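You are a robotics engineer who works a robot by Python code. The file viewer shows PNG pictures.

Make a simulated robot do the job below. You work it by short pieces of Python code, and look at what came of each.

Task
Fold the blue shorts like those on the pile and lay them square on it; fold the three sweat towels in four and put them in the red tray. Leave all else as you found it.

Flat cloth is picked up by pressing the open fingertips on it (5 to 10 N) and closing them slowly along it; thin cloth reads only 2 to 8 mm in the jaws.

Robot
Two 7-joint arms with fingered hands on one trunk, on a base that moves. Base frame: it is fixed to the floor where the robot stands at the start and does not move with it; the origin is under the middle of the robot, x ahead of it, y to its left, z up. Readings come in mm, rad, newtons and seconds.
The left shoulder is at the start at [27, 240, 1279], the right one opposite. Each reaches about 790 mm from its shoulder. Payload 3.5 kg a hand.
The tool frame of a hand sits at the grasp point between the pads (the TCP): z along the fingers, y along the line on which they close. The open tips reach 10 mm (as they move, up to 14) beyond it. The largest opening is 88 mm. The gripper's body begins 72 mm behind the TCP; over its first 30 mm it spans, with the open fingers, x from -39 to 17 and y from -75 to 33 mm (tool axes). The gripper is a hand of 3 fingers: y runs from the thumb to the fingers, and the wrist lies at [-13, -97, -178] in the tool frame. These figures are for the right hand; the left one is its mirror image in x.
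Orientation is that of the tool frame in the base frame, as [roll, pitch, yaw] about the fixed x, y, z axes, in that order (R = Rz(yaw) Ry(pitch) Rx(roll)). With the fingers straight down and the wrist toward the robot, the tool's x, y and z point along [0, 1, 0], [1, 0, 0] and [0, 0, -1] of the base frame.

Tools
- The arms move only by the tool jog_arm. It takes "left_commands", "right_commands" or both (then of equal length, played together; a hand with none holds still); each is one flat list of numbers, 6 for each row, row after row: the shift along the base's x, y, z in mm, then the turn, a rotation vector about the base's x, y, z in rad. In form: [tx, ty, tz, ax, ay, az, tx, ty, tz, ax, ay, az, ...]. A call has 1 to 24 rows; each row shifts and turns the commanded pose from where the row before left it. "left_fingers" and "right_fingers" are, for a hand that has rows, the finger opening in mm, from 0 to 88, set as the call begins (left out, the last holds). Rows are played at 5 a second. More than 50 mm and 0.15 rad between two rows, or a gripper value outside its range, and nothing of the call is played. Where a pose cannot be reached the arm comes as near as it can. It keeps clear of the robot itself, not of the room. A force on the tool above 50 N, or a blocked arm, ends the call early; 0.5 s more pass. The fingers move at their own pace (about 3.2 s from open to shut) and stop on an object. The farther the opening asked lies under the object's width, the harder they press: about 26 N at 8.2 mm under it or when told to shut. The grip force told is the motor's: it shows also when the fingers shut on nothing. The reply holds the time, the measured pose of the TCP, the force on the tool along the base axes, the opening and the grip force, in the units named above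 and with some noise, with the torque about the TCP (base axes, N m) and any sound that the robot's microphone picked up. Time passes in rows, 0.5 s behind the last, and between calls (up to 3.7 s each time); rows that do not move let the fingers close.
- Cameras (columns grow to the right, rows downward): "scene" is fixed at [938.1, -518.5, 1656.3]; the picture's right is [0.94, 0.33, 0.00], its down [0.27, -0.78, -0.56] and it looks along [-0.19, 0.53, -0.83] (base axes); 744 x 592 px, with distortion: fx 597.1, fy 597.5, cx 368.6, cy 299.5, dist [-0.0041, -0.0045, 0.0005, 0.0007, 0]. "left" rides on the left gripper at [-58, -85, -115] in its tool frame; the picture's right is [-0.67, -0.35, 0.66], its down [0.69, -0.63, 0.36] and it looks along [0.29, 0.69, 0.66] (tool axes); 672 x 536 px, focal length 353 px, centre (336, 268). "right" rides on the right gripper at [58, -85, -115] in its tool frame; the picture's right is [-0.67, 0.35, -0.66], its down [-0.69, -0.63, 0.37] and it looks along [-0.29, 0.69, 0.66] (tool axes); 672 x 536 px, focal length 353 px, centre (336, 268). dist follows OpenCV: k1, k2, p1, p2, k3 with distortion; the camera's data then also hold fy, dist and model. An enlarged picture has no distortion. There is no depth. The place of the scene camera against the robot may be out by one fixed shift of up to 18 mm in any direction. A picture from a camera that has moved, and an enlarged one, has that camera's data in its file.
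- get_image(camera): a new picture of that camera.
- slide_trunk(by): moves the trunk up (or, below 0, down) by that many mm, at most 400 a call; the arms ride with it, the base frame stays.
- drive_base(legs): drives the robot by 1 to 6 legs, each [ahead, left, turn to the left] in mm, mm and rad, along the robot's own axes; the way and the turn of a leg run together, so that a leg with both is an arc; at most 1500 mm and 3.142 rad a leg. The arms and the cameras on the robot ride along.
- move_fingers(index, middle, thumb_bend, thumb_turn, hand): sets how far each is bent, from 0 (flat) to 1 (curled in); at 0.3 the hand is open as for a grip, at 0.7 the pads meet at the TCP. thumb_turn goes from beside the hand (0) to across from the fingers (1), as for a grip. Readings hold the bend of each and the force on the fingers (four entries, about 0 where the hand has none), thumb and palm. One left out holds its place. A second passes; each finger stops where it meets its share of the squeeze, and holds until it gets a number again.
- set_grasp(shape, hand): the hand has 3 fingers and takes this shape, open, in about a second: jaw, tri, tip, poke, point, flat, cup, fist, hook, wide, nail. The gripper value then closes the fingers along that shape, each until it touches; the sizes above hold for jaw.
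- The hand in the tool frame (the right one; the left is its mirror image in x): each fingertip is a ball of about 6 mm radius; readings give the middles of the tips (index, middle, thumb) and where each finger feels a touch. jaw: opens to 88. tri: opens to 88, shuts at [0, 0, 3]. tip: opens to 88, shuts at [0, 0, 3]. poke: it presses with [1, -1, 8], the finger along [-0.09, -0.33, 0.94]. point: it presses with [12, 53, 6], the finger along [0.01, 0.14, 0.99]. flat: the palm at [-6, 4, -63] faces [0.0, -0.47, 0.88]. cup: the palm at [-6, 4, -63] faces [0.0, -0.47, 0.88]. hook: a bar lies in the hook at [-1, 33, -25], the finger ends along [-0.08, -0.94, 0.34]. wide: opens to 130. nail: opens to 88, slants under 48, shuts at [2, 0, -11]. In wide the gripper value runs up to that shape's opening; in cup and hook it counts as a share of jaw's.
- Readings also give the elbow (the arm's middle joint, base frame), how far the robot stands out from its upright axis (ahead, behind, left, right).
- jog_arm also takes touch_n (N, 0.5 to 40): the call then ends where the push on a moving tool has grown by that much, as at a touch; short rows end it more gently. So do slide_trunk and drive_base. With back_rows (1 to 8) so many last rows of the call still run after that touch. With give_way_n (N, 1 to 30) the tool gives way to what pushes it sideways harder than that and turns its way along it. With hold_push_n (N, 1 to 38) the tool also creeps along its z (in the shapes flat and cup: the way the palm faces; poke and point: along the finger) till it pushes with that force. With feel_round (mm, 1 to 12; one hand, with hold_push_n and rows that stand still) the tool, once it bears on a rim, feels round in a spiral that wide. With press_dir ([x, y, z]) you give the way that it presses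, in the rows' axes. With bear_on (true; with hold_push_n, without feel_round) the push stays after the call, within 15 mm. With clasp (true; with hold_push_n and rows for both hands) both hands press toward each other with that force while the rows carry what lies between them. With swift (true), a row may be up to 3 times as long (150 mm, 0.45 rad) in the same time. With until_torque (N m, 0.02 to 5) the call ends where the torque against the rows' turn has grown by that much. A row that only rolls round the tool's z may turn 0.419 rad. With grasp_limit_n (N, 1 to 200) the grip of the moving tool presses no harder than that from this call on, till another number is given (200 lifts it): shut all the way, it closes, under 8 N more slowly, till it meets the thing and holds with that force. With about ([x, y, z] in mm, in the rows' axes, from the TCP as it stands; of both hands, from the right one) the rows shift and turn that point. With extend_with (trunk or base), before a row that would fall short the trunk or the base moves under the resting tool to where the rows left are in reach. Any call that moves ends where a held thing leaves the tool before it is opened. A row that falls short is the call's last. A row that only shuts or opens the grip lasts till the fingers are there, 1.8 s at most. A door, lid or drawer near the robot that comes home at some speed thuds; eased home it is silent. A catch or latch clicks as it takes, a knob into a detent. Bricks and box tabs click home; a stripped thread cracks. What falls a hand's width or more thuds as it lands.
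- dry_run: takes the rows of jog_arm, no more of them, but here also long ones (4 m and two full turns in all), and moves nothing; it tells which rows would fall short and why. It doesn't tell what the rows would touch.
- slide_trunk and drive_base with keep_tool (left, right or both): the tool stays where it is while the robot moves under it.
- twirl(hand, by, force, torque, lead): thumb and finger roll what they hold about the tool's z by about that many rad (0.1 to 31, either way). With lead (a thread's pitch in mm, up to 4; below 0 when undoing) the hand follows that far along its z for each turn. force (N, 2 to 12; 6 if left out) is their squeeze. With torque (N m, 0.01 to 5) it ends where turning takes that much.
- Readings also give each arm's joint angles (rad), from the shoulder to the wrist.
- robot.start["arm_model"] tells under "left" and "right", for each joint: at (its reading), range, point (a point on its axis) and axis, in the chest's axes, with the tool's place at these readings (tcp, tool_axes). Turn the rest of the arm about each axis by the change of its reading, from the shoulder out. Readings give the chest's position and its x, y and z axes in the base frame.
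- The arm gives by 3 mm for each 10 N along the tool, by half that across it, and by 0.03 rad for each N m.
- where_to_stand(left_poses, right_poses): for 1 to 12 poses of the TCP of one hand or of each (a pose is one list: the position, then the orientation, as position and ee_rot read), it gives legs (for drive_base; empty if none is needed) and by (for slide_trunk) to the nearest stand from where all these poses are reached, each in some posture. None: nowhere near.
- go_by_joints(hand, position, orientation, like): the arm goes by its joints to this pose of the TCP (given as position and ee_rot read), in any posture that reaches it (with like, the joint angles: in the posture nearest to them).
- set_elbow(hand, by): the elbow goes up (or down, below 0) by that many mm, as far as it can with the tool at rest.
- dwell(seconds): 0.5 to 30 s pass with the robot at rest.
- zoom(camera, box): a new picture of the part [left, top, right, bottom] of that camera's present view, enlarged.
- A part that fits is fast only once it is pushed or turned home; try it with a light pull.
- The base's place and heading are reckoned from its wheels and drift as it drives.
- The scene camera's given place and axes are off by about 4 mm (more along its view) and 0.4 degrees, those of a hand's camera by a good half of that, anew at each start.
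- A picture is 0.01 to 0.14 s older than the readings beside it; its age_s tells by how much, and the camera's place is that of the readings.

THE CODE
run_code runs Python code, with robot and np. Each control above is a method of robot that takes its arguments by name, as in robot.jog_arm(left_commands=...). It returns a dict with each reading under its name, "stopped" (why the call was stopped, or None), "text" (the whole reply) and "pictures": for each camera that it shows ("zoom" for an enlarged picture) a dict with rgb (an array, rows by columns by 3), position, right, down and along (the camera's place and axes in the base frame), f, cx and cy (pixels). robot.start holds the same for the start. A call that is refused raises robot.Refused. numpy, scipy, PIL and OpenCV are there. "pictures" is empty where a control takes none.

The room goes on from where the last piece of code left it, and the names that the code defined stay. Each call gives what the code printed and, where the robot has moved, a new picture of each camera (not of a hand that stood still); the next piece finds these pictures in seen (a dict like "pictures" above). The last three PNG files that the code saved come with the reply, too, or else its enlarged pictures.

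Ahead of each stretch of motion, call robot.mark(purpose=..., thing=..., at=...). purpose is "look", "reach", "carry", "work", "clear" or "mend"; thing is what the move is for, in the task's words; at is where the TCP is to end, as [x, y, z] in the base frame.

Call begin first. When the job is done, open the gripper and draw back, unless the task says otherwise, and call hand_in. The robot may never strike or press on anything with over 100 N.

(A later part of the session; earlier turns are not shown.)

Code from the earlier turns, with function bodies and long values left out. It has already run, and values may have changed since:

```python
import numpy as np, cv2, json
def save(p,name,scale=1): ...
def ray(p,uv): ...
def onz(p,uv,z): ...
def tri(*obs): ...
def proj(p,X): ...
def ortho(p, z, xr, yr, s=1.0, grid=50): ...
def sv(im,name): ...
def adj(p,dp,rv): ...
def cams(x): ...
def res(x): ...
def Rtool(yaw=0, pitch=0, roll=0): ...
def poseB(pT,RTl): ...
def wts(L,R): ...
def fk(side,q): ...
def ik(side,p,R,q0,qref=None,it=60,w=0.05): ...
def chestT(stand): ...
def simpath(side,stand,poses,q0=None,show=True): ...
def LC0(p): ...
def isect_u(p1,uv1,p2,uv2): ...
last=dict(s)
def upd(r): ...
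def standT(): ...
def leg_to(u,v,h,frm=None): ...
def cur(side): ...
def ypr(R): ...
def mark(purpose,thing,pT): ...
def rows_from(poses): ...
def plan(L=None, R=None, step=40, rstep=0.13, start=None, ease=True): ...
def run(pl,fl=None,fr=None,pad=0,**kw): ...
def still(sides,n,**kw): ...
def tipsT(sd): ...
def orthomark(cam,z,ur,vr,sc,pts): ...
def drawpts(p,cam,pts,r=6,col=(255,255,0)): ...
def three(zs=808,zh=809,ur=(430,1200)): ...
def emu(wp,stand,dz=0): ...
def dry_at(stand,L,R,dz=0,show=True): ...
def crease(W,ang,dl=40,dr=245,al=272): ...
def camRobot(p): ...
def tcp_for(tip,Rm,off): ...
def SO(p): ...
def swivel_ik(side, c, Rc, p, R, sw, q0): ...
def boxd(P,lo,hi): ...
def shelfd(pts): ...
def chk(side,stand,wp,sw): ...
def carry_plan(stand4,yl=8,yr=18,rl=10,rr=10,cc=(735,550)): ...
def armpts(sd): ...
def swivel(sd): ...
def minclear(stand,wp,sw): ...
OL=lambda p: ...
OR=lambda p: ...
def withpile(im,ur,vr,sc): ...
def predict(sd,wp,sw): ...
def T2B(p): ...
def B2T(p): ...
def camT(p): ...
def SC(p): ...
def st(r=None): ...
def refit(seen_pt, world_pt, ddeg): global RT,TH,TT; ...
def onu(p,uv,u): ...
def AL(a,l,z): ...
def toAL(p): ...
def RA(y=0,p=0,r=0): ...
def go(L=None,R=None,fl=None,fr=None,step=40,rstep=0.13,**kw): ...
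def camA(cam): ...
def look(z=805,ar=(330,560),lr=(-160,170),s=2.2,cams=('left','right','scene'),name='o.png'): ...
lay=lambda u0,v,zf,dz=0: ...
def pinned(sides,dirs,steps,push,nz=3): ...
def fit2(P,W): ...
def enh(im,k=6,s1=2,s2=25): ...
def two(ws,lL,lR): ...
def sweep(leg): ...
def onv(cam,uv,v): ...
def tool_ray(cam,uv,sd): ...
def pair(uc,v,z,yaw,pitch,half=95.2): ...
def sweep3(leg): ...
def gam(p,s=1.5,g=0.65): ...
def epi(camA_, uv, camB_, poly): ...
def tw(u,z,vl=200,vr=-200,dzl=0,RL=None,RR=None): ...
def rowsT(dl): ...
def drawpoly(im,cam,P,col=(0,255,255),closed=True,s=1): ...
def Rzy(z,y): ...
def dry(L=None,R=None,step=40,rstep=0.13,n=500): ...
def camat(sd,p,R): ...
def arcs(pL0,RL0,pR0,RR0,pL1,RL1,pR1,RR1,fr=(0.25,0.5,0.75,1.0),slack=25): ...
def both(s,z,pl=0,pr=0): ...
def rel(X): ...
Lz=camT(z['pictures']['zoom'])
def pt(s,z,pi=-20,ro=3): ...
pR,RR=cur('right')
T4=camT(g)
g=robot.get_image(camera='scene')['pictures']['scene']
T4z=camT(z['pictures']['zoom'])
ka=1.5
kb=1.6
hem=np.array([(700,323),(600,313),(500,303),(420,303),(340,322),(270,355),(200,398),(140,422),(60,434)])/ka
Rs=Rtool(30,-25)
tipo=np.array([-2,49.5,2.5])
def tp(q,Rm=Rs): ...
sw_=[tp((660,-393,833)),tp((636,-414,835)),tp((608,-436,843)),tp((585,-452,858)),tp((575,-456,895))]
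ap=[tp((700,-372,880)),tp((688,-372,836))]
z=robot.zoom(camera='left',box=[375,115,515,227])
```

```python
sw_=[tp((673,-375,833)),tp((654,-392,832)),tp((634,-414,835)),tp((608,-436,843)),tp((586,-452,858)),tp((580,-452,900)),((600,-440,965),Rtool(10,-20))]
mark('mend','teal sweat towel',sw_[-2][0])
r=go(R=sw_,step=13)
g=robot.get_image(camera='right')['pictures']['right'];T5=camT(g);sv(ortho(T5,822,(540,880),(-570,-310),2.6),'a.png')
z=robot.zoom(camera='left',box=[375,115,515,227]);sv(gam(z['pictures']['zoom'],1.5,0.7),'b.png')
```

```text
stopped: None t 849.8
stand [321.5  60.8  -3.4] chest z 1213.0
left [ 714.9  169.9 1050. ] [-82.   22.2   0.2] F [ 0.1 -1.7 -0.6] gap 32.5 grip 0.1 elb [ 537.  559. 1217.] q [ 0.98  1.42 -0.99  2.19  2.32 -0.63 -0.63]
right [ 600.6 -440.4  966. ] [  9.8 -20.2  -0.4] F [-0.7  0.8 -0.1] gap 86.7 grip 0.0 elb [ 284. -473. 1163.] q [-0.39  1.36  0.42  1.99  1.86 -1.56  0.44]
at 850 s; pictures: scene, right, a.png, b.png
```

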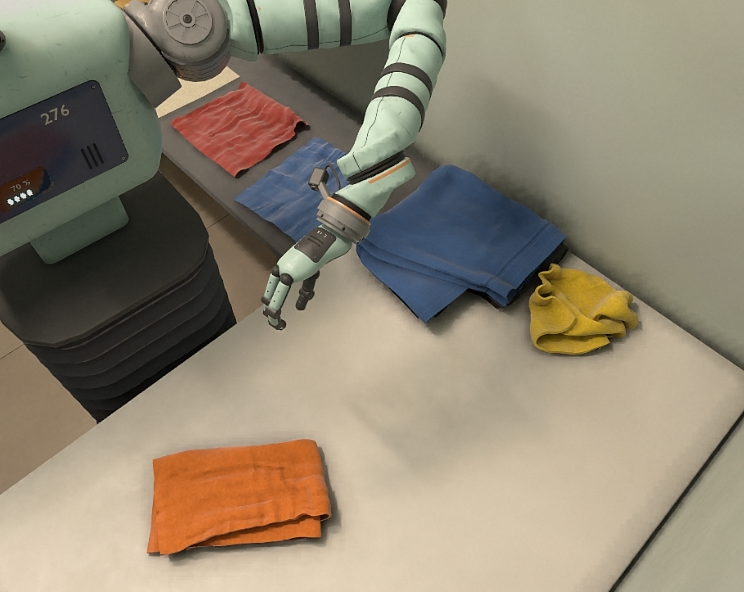

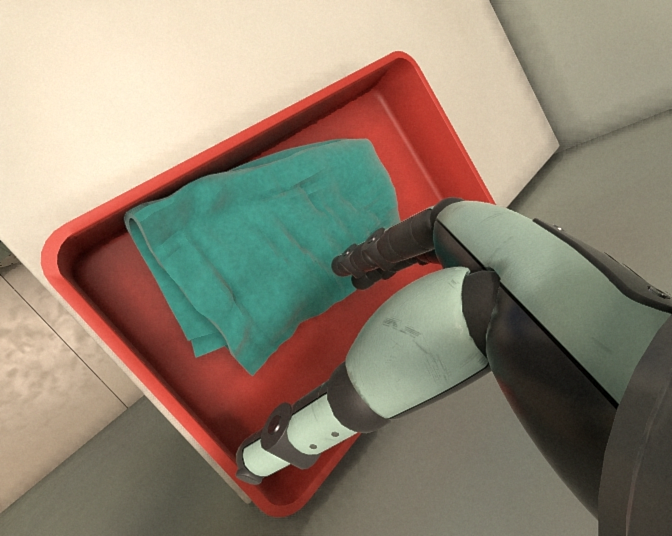

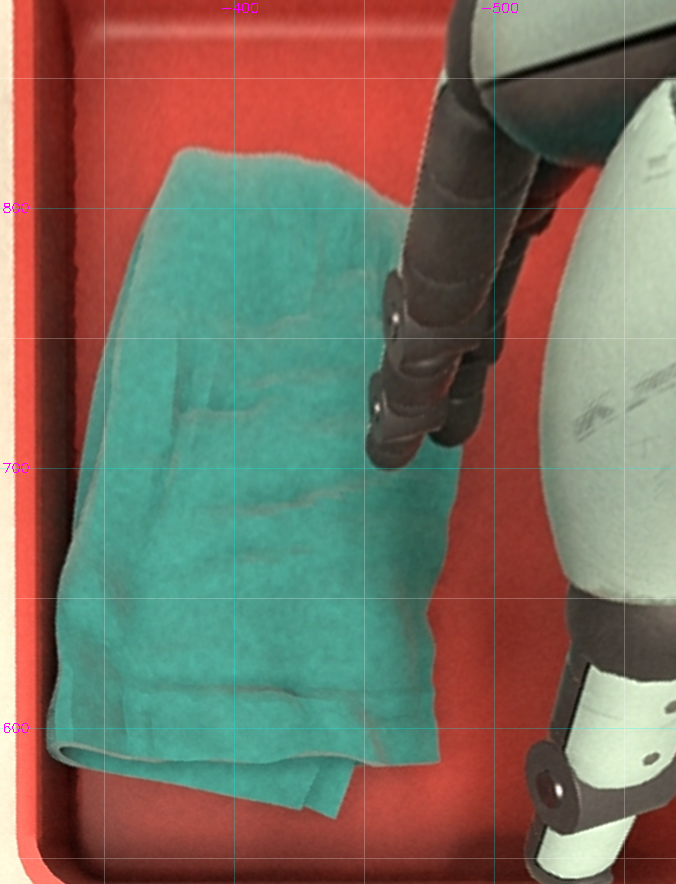

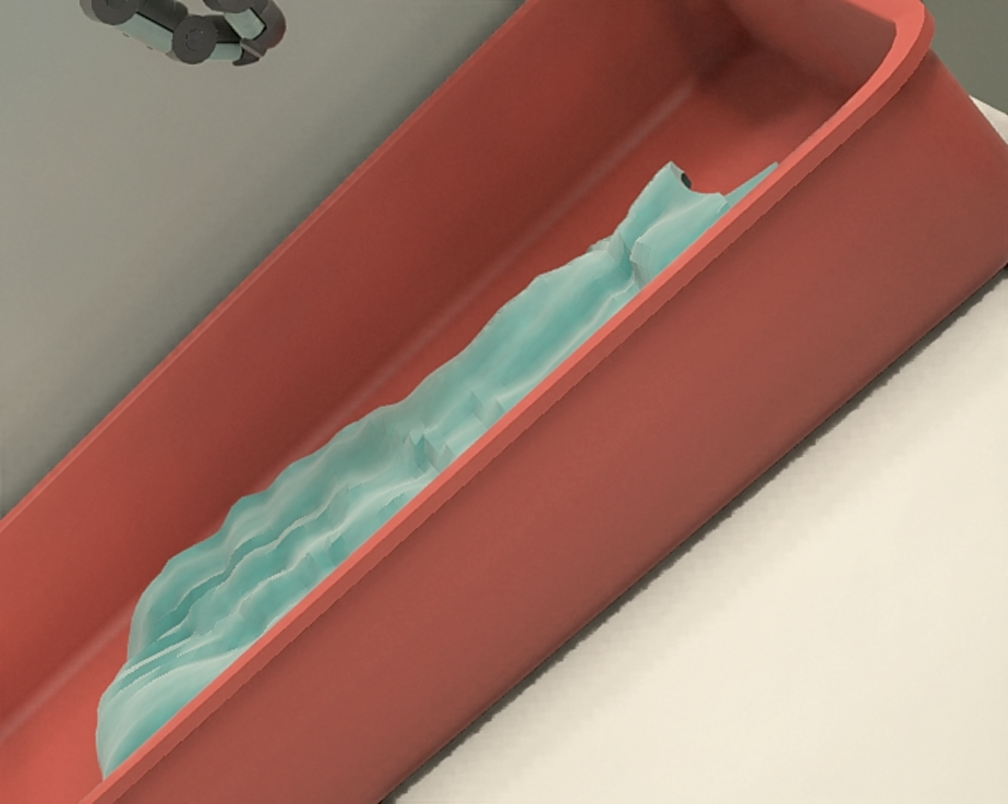

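```python
z=robot.zoom(camera='scene',box=[135,490,255,585]);A=SC(z['pictures']['zoom']);sv(gam(z['pictures']['zoom'],1.4,0.65),'a.png')
z=robot.zoom(camera='left',box=[420,240,580,368]);B=camT(z['pictures']['zoom']);sv(gam(z['pictures']['zoom'],1.5,0.75),'b.png')
```

```text
at 850 s; pictures: a.png, b.png
```

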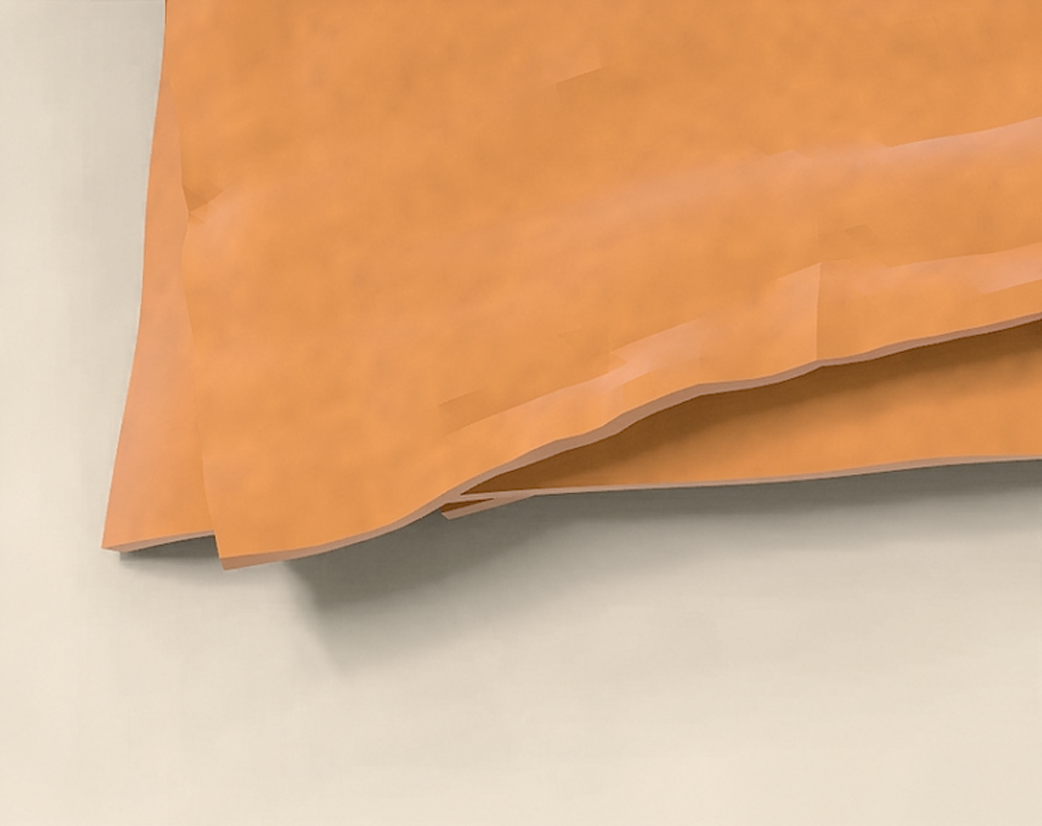

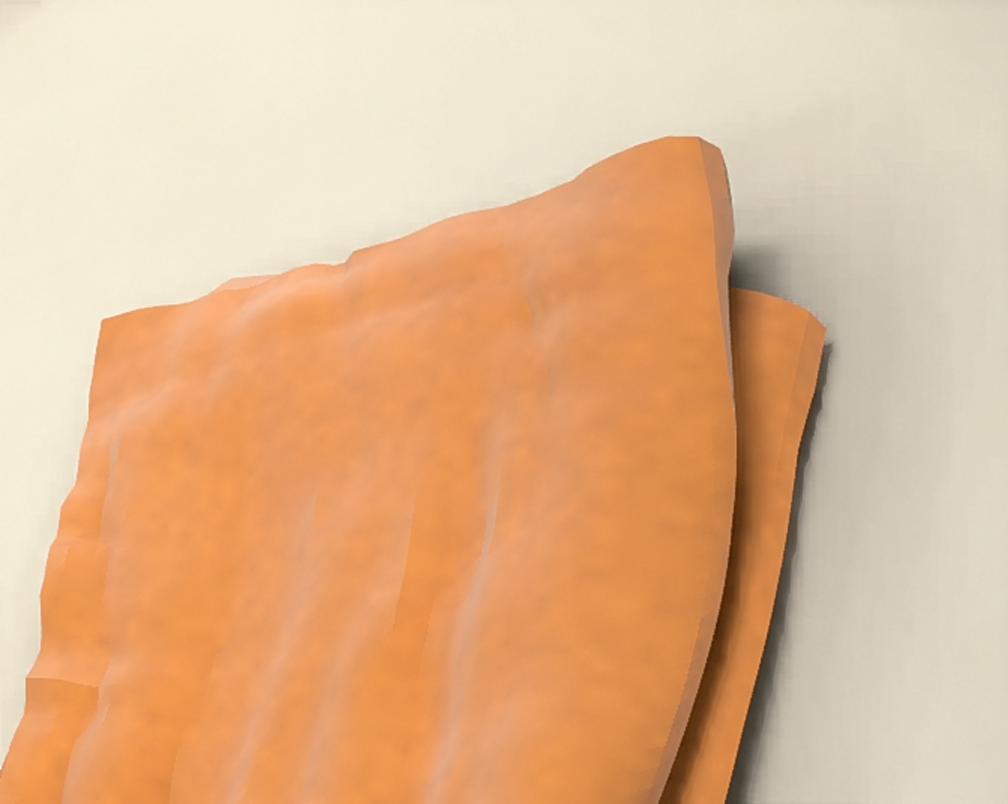

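```python
ka=1.4;kb=1.5
axo=np.array([np.cos(np.radians(53.6)),np.sin(np.radians(53.6)),0]);lao=np.array([-axo[1],axo[0],0]);O0=np.array([697,-92,0.])
def sl(X): return np.round([X[0],X[1],X[2],(X-O0)@axo,(X-O0)@lao])
print('L1 corner',sl(tri((A,(222/ka,562/ka)),(B,(103/kb,320/kb)))[0]))
print('L2 corner',sl(onz(A,(104/ka,548/ka),808)))
print('L3 corner',sl(onz(A,(446/ka,517/ka),812)))
print('low crease corner',sl(onz(B,(826/kb,328/kb),812)),'low end',sl(onz(B,(735/kb,290/kb),818)))
cs=SC(seen['scene'])
print('top crease corner',sl(tri((cs,(154,459)),(B,(715/kb,148/kb)))[0]))
for px in [(312,439),(330,515),(321,537)]: print(sl(onz(cs,px,820)))
```

```text
L1 corner [ 766. -120.  830.   19.  -72.]
L2 corner [ 742. -134.  808.   -7.  -62.]
L3 corner [777. -93. 812.  47. -65.]
low crease corner [655. -21. 812.  32.  76.] low end [661. -33. 818.  26.  63.]
top crease corner [648. -56. 828.   0.  61.]
[778. 130. 820. 227.  67.]
[878.  77. 820. 244. -45.]
[891.  49. 820. 229. -73.]
at 850 s; pictures: none, as the robot has not moved
```

```python
gO=O0+86*axo+[0,0,830];Ro=Rtool(53.6,0)
mark('reach','orange sweat towel',gO)
r=go(R=[((660,-290,965),Rtool(25,-10)),((725,-90,905),Rtool(48,-2)),(gO+[0,0,22],Ro),(gO+[0,0,2],Ro)],step=32,fr=58)
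r=still(['right'],6,hold_push_n=8);st(r)
r=still(['right'],13,hold_push_n=8,right_fingers=0,grasp_limit_n=200);st(r)
z=robot.zoom(camera='scene',box=[120,410,350,592]);sv(gam(z['pictures']['zoom'],1.4,0.75),'a.png')
z=robot.zoom(camera='left',box=[380,220,600,500]);sv(gam(z['pictures']['zoom'],1.5,0.75),'b.png')
```

```text
stopped: None t 854.3
stand [321.5  60.8  -3.4] chest z 1212.7
left [ 714.9  171.2 1049.8] [-82.   22.2   0.2] F [ 0.  -1.1 -0.8] gap 32.5 grip 0.0 elb [ 537.  559. 1217.] q [ 0.98  1.43 -0.99  2.19  2.32 -0.63 -0.63]
right [747.7 -22.9 831.5] [53.6  0.   0.2] F [-0.4  0.7  0.9] gap 42.6 grip 2.1 elb [ 494. -308.  979.] q [ 0.52  0.52 -0.7   1.81  1.13 -1.32  0.26]
stopped: None t 856.0
stand [321.5  60.8  -3.4] chest z 1212.8
left [ 714.8  171.2 1049.8] [-82.   22.2   0.2] F [-0.  -1.  -0.7] gap 32.5 grip 0.0 elb [ 537.  559. 1217.] q [ 0.98  1.43 -0.99  2.19  2.32 -0.63 -0.63]
right [747.9 -22.  824.4] [53.6  0.   0.2] F [0.3 1.  4.5] gap 33.1 grip 0.3 elb [ 492. -306.  977.] q [ 0.51  0.52 -0.7   1.79  1.12 -1.3   0.24]
stopped: None t 860.0
stand [321.5  60.8  -3.4] chest z 1212.7
left [ 714.6  171.6 1049.9] [-82.   22.3   0.2] F [-0.6 -1.  -0.9] gap 32.5 grip 0.1 elb [ 537.  559. 1217.] q [ 0.98  1.43 -0.99  2.19  2.32 -0.63 -0.63]
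right [747.9 -21.5 820.9] [53.6  0.3  0.3] F [-0.1  2.9  7.6] gap 7.5 grip 25.7 elb [ 491. -305.  976.] q [ 0.51  0.52 -0.7   1.78  1.12 -1.28  0.23]
at 860 s; pictures: scene, right, a.png, b.png
```

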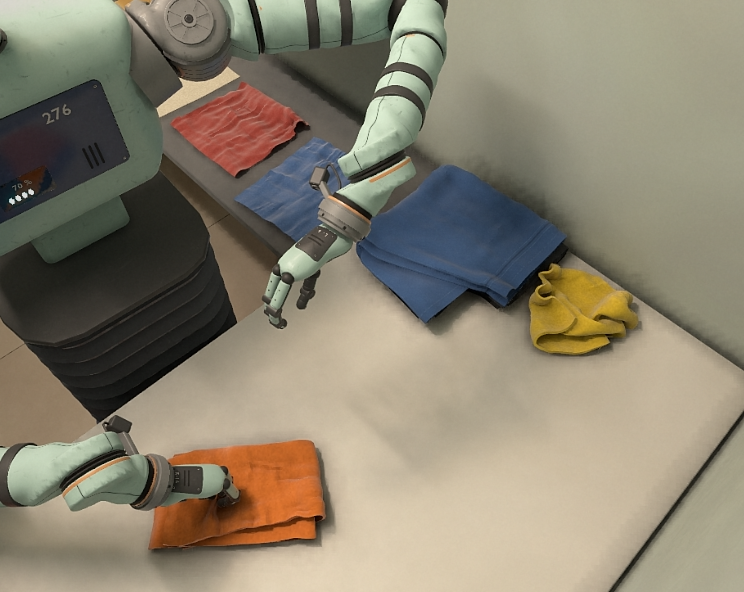

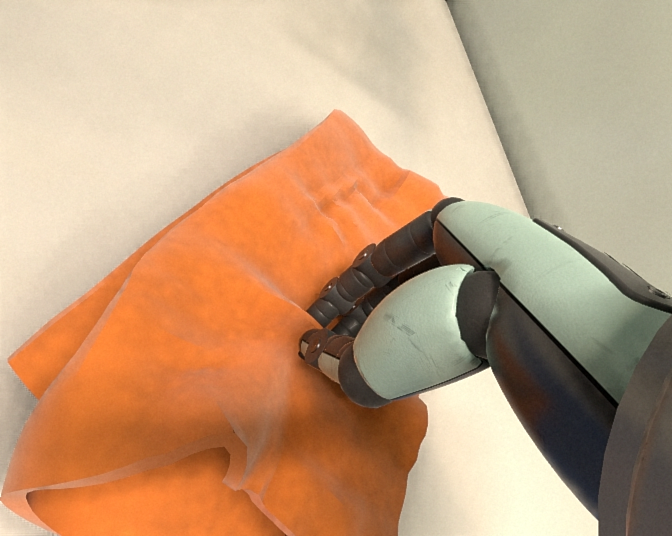

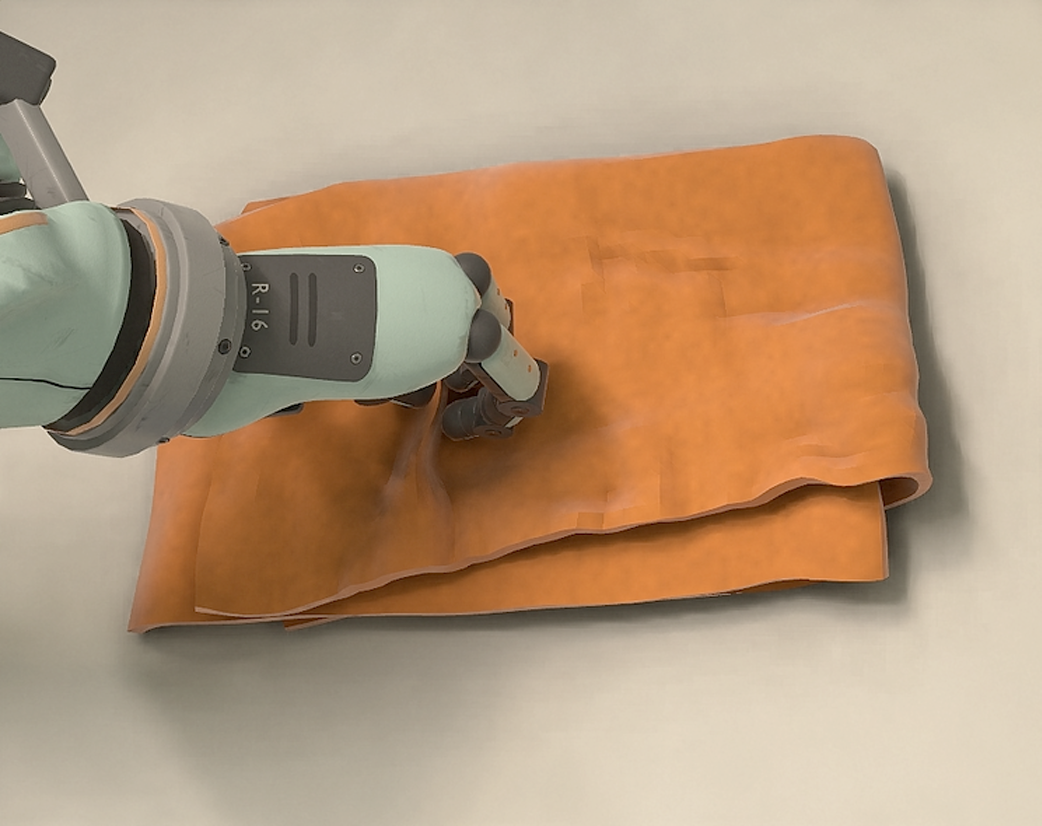

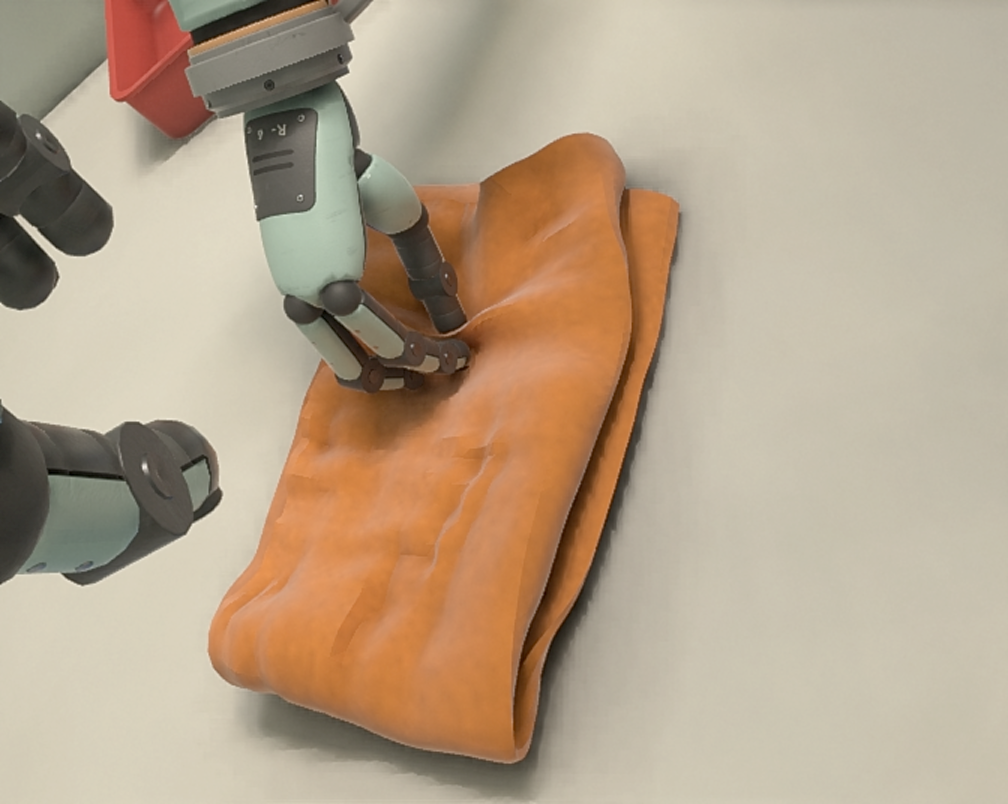

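```python
z=robot.zoom(camera='scene',box=[120,410,350,592]);A=SC(z['pictures']['zoom']);ka=1.4
for nm,px,zz in [('L1',(197,610),830),('L2',(130,631),808),('L3',(287,629),812),('fold crease',(872,142),820),('fold top',(928,480),820),('fold inner',(886,578),820)]:
    print(nm,sl(onz(A,(px[0]/ka,px[1]/ka),zz)))
z=robot.zoom(camera='left',box=[380,220,600,500]);B=camT(z['pictures']['zoom'])
print('low crease',sl(onz(B,(680/1.5,203/1.5),812)))
cr=camT(seen['right']);print('low crease',sl(onz(cr,(9,360),812)),'top crease',sl(tri((cr,(3,497)),(B,(612/1.5,150/1.5)))[0]))
```

```text
L1 [ 757. -110.  830.   21.  -59.]
L2 [ 740. -130.  808.   -5.  -57.]
L3 [773. -95. 812.  42. -63.]
fold crease [781. 129. 820. 227.  64.]
fold top [874.  71. 820. 237. -46.]
fold inner [887.  43. 820. 222. -73.]
low crease [653. -22. 812.  31.  77.]
low crease [650. -32. 812.  20.  73.] top crease [657. -63. 814.  -0.  49.]
at 860 s; pictures: 1159_zoom.png, 1160_zoom.png
```

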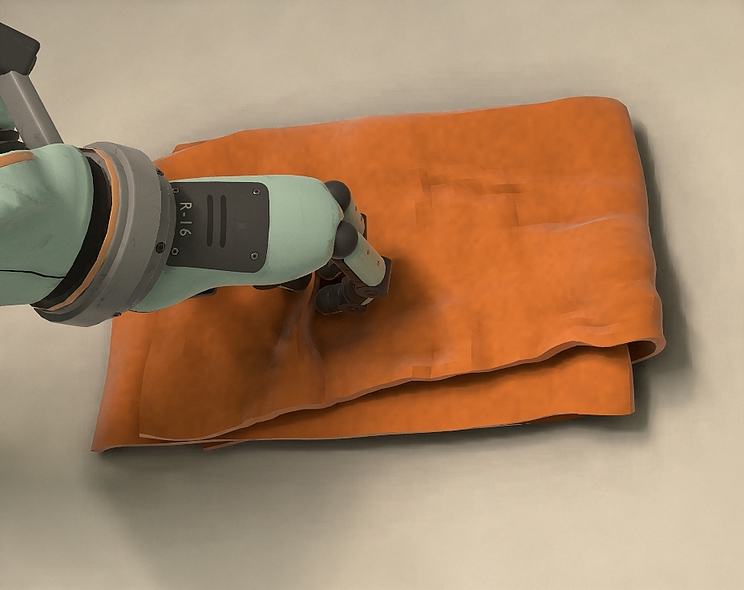

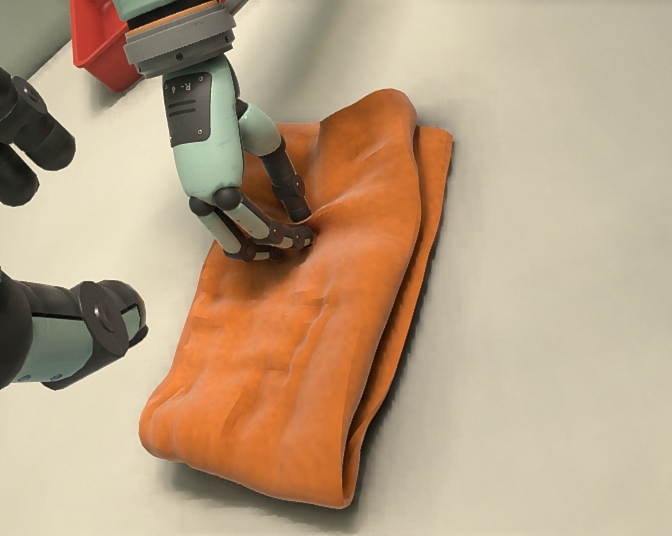

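```python
mark('mend','orange sweat towel',O0+89*axo+[0,0,824])
d=3*axo/5
r=upd(robot.jog_arm(right_commands=rowsT([[d[0],d[1],3.2,0,0,0]]*5+[[0,0,0,0,0,0]]*7),right_fingers=63));st(r)
r=upd(robot.jog_arm(right_commands=rowsT([[0,0,-4,0,0,0]]*2)))
r=still(['right'],6,hold_push_n=9);st(r);print(last['right_fingertips'])
z=robot.zoom(camera='left',box=[380,220,600,500]);sv(gam(z['pictures']['zoom'],1.5,0.75),'b.png')
```

```text
stopped: None t 862.5
stand [321.5  60.8  -3.4] chest z 1212.6
left [ 714.9  171.2 1049.9] [-82.   22.2   0.2] F [-0.5 -1.4 -0.7] gap 32.5 grip 0.0 elb [ 537.  559. 1218.] q [ 0.98  1.43 -0.99  2.19  2.32 -0.63 -0.63]
right [749.5 -20.4 833.1] [53.6  0.2  0.3] F [-1.3  1.3  0.1] gap 63.5 grip 0.0 elb [ 496. -307.  979.] q [ 0.52  0.52 -0.7   1.81  1.14 -1.32  0.26]
stopped: None t 865.0
stand [321.4  60.7  -3.4] chest z 1212.7
left [ 714.5  171.  1049.9] [-82.   22.2   0.2] F [-0.5 -1.4 -0.7] gap 32.5 grip 0.1 elb [ 537.  559. 1217.] q [ 0.98  1.43 -0.99  2.19  2.32 -0.63 -0.63]
right [749.6 -20.  821.8] [53.6  0.4  0.3] F [-1.5 -0.2  8.1] gap 62.6 grip 0.1 elb [ 493. -304.  976.] q [ 0.52  0.51 -0.71  1.78  1.12 -1.28  0.23]
[[4.9, 38.2, 4.4], [-8.2, 37.4, 3.3], [0.1, -38.5, 1.8]]
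at 865 s; pictures: scene, right, b.png
```

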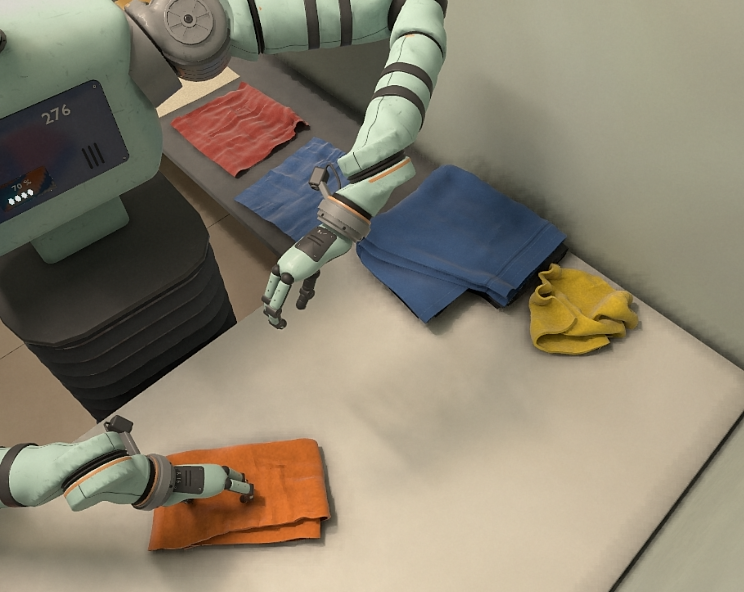

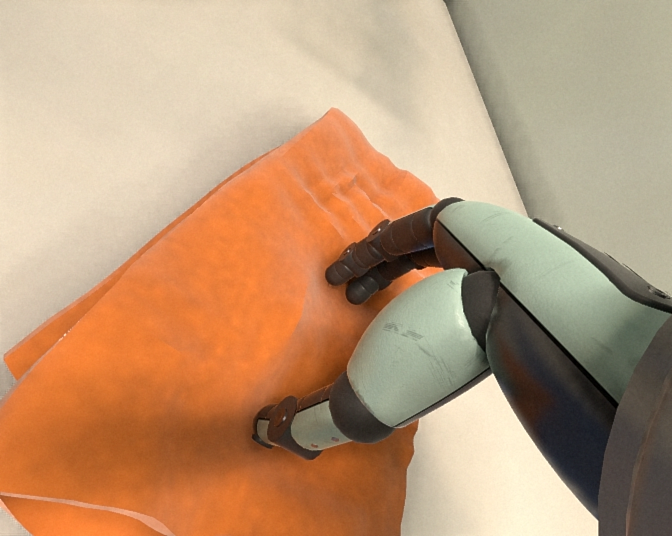

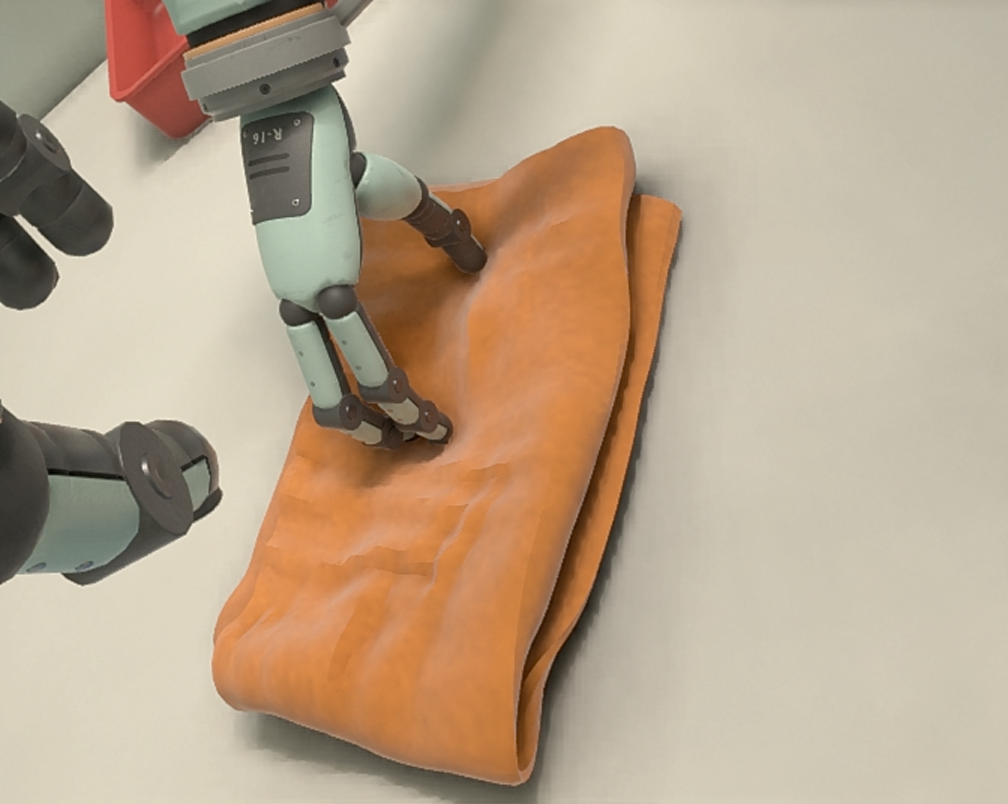

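```python
rv=-np.radians(2)*lao
r=upd(robot.jog_arm(right_commands=rowsT([[0,0,0,*rv]]+[[0,0,0,0,0,0]]*15),hold_push_n=10,right_fingers=0,grasp_limit_n=200));st(r);print(last['right_fingertips'])
z=robot.zoom(camera='scene',box=[120,410,350,592]);A=SC(z['pictures']['zoom']);sv(gam(z['pictures']['zoom'],1.4,0.75),'a.png')
z=robot.zoom(camera='left',box=[380,220,600,500]);sv(gam(z['pictures']['zoom'],1.5,0.75),'b.png')
```

```text
stopped: None t 868.7
stand [321.4  60.7  -3.4] chest z 1212.7
left [ 714.6  171.3 1050. ] [-82.   22.2   0.2] F [-0.5 -1.4 -0.7] gap 32.5 grip 0.0 elb [ 537.  559. 1217.] q [ 0.98  1.42 -0.99  2.19  2.32 -0.63 -0.63]
right [750.  -20.1 822. ] [53.5  2.1  0. ] F [ 0.9  0.  10.2] gap 5.8 grip 26.0 elb [ 488. -307.  974.] q [ 0.5   0.52 -0.7   1.78  1.1  -1.24  0.2 ]
[[4.6, 0.2, 3.1], [-7.5, 1.8, 2.9], [-1.8, -24.6, 2.0]]
at 869 s; pictures: scene, right, a.png, b.png
```

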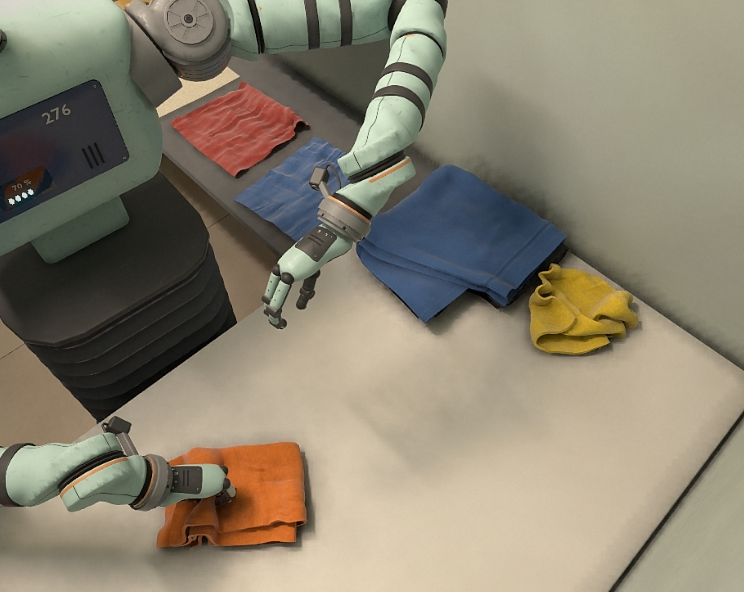

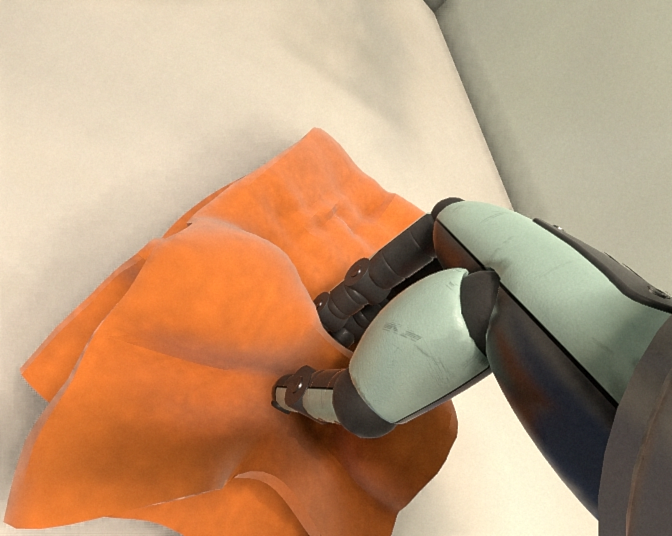

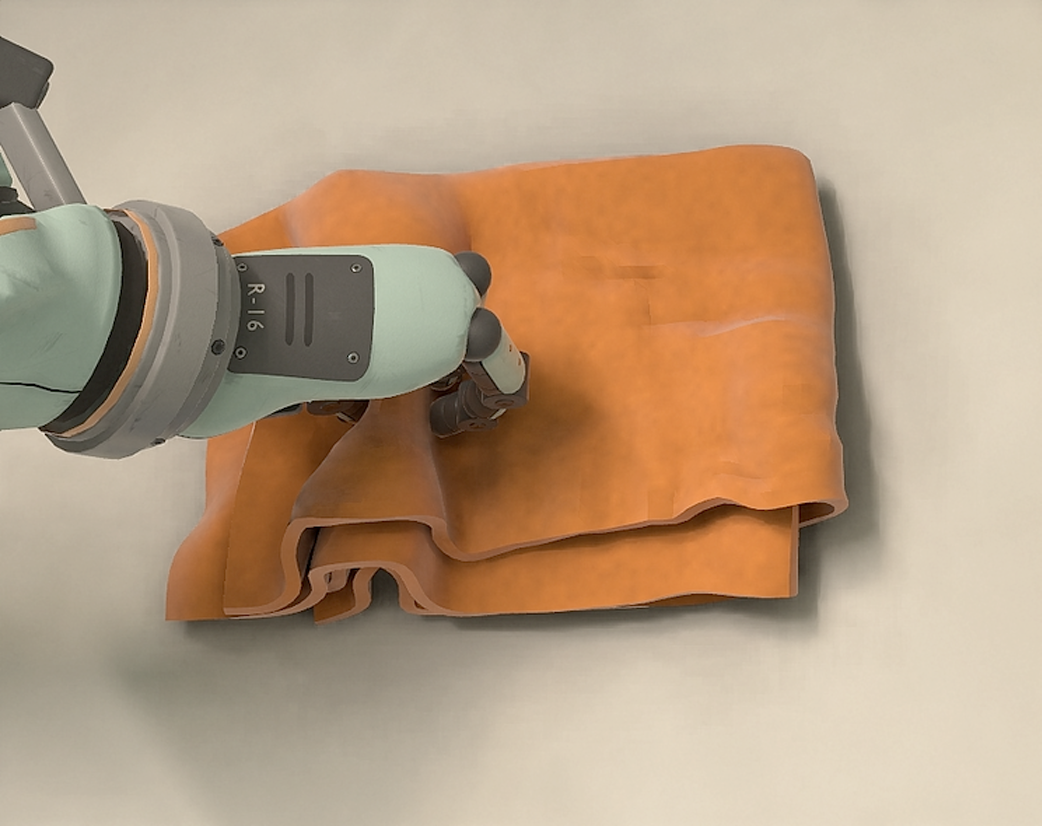

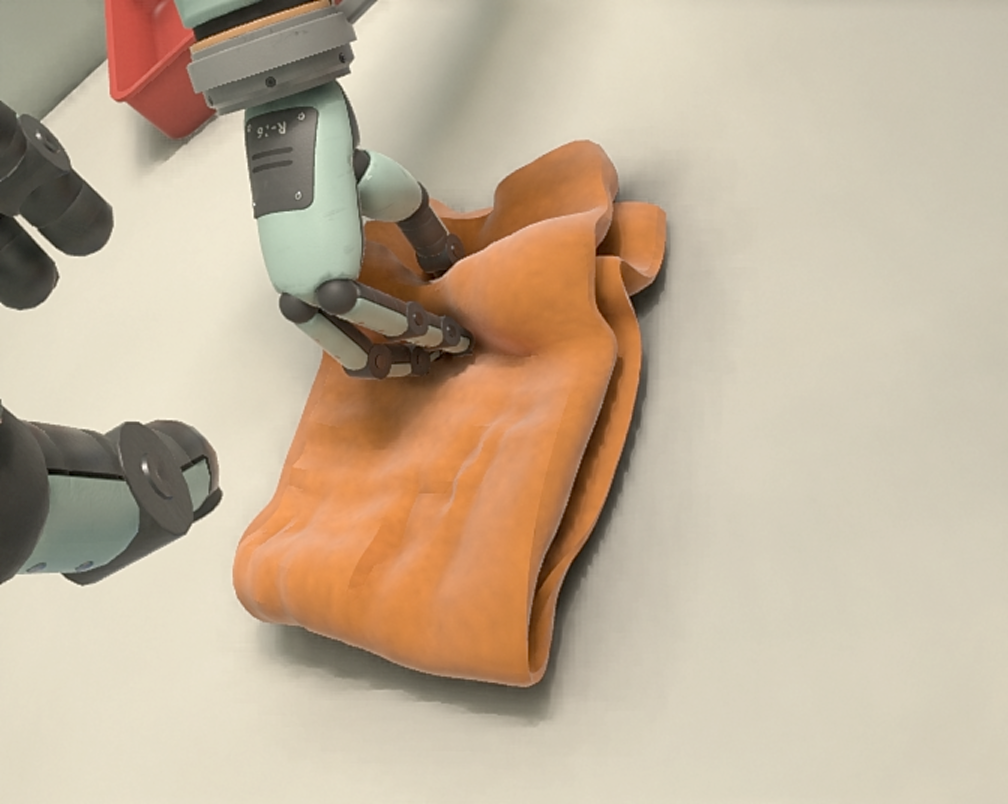

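```python
p,R=cur('right')
mark('carry','orange sweat towel',p+[0,0,85]+20*axo)
r=go(R=[(p+[0,0,25],R),(p+[0,0,85]+20*axo,R)],step=14);print(last['right_fingertips'])
z=robot.zoom(camera='scene',box=[120,410,350,592]);A=SC(z['pictures']['zoom']);sv(gam(z['pictures']['zoom'],1.4,0.75),'a.png')
z=robot.zoom(camera='left',box=[360,220,600,500]);sv(gam(z['pictures']['zoom'],1.5,0.75),'b.png')
```

```text
stopped: None t 871.0
stand [321.5  60.8  -3.4] chest z 1212.6
left [ 714.9  171.2 1049.9] [-82.   22.2   0.2] F [-0.8 -2.1 -0.3] gap 32.5 grip 0.0 elb [ 537.  559. 1218.] q [ 0.98  1.43 -0.99  2.19  2.32 -0.63 -0.63]
right [761.2  -3.6 902.6] [53.6  2.   0.1] F [-0.1  0.6 -1.4] gap 0.0 grip 25.6 elb [ 530. -308. 1004.] q [ 0.65  0.54 -0.68  1.9   1.24 -1.45  0.43]
[[6.0, 0.3, 2.4], [-10.0, 0.9, 4.5], [-0.8, -24.5, 2.6]]
at 871 s; pictures: scene, right, a.png, b.png
```

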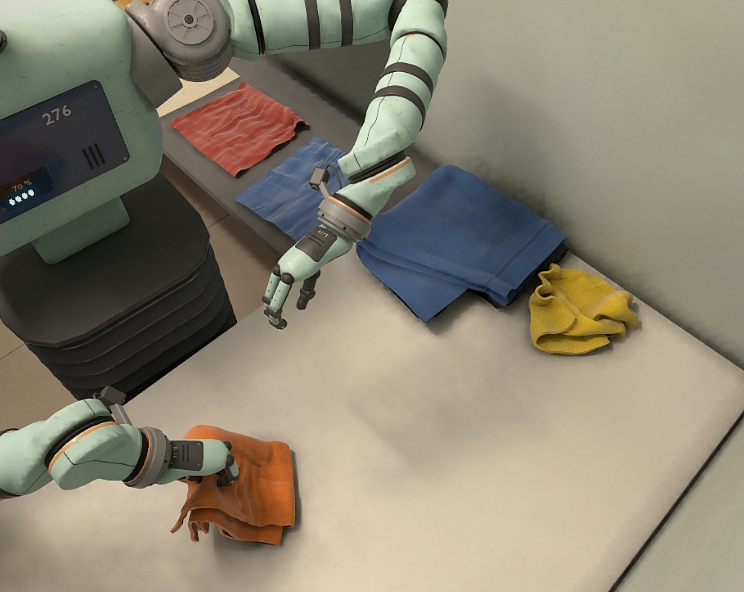

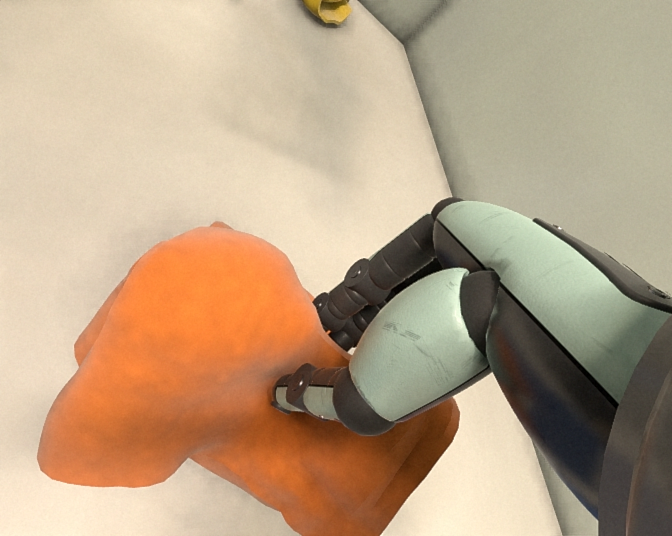

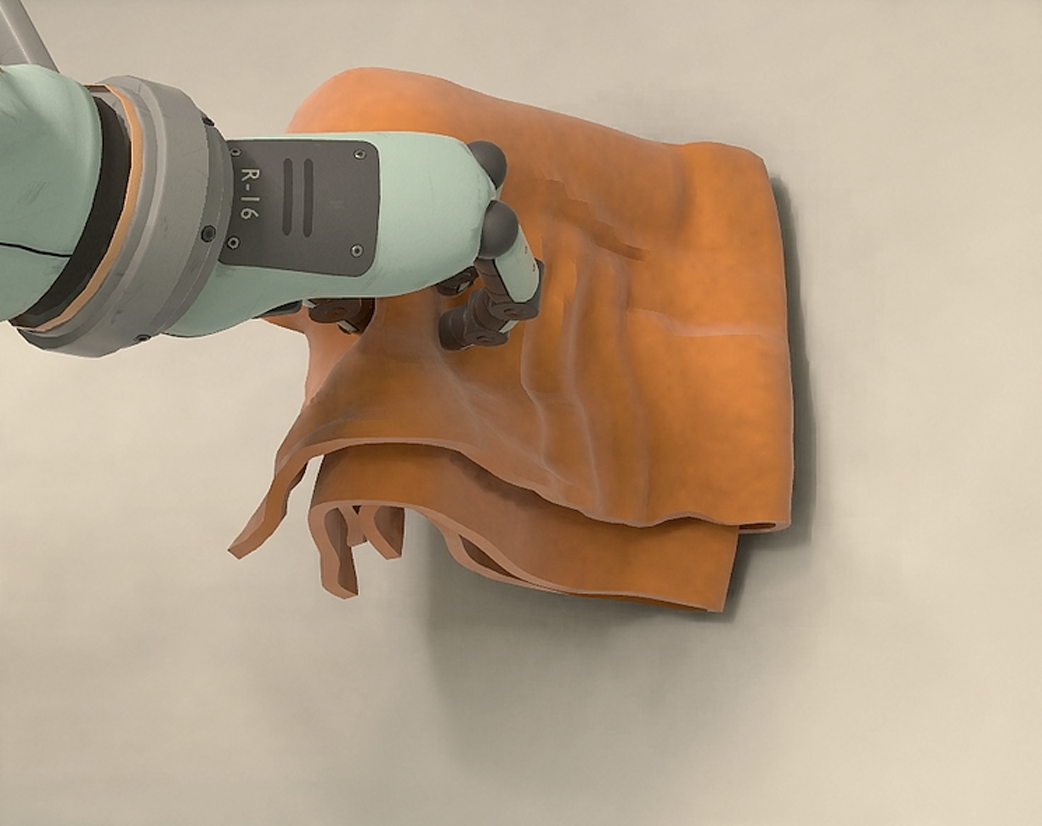

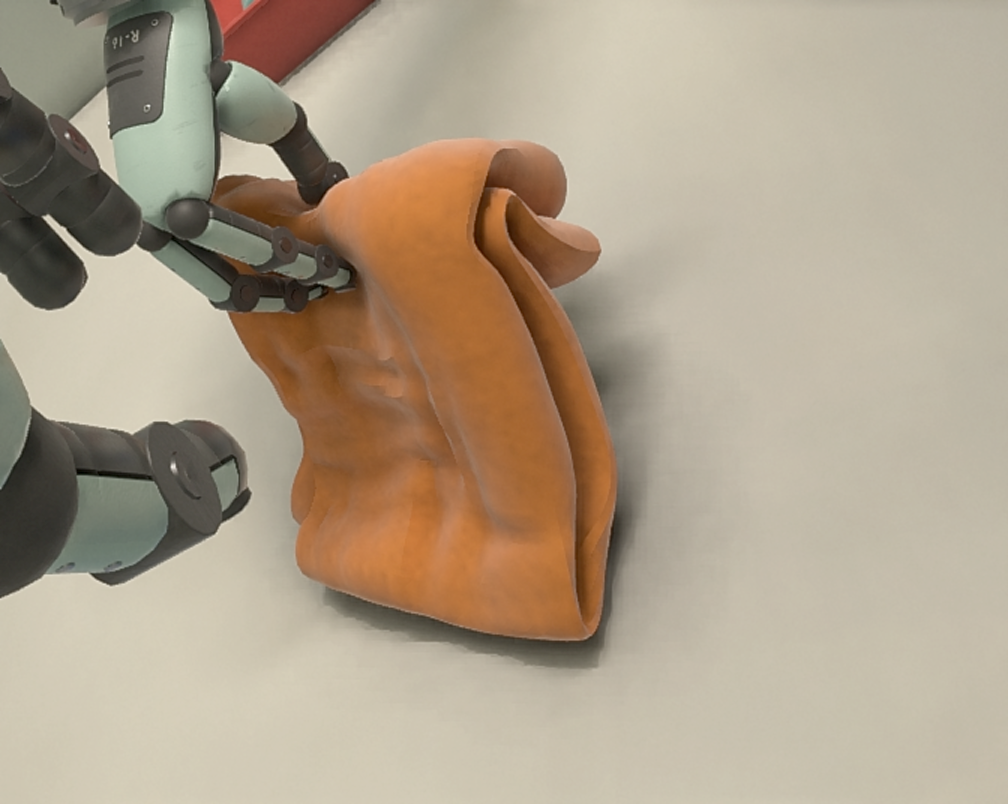

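```python
wp=[((770,-40,985),Rtool(50,0)),((775,-200,1035),Rtool(25,0)),((775,-370,1035),Rtool(3,0)),((772,-438,1000),Rtool(0,0)),((760,-441,958),Rtool(0,-3)),((720,-441,928),Rtool(0,-12)),((672,-441,902),Rtool(0,-24))]
mark('carry','orange sweat towel',(692,-441,846))
r=go(R=wp,step=28)
z=robot.zoom(camera='left',box=[365,90,525,218]);sv(gam(z['pictures']['zoom'],1.6,0.75),'b.png')
```

```text
stopped: None t 877.7
stand [321.5  60.8  -3.4] chest z 1212.1
left [ 714.8  169.9 1050. ] [-82.   22.2   0.2] F [ 0.6 -1.8 -0.2] gap 32.5 grip 0.0 elb [ 537.  559. 1217.] q [ 0.98  1.43 -0.99  2.19  2.32 -0.63 -0.63]
right [ 672.9 -442.4  902.5] [  0.1 -23.8  -0.1] F [-0.1  0.5 -0.3] gap 0.0 grip 26.3 elb [ 366. -464. 1111.] q [ 0.1   1.24 -0.06  1.72  1.69 -1.62  0.62]
at 878 s; pictures: scene, right, b.png
```

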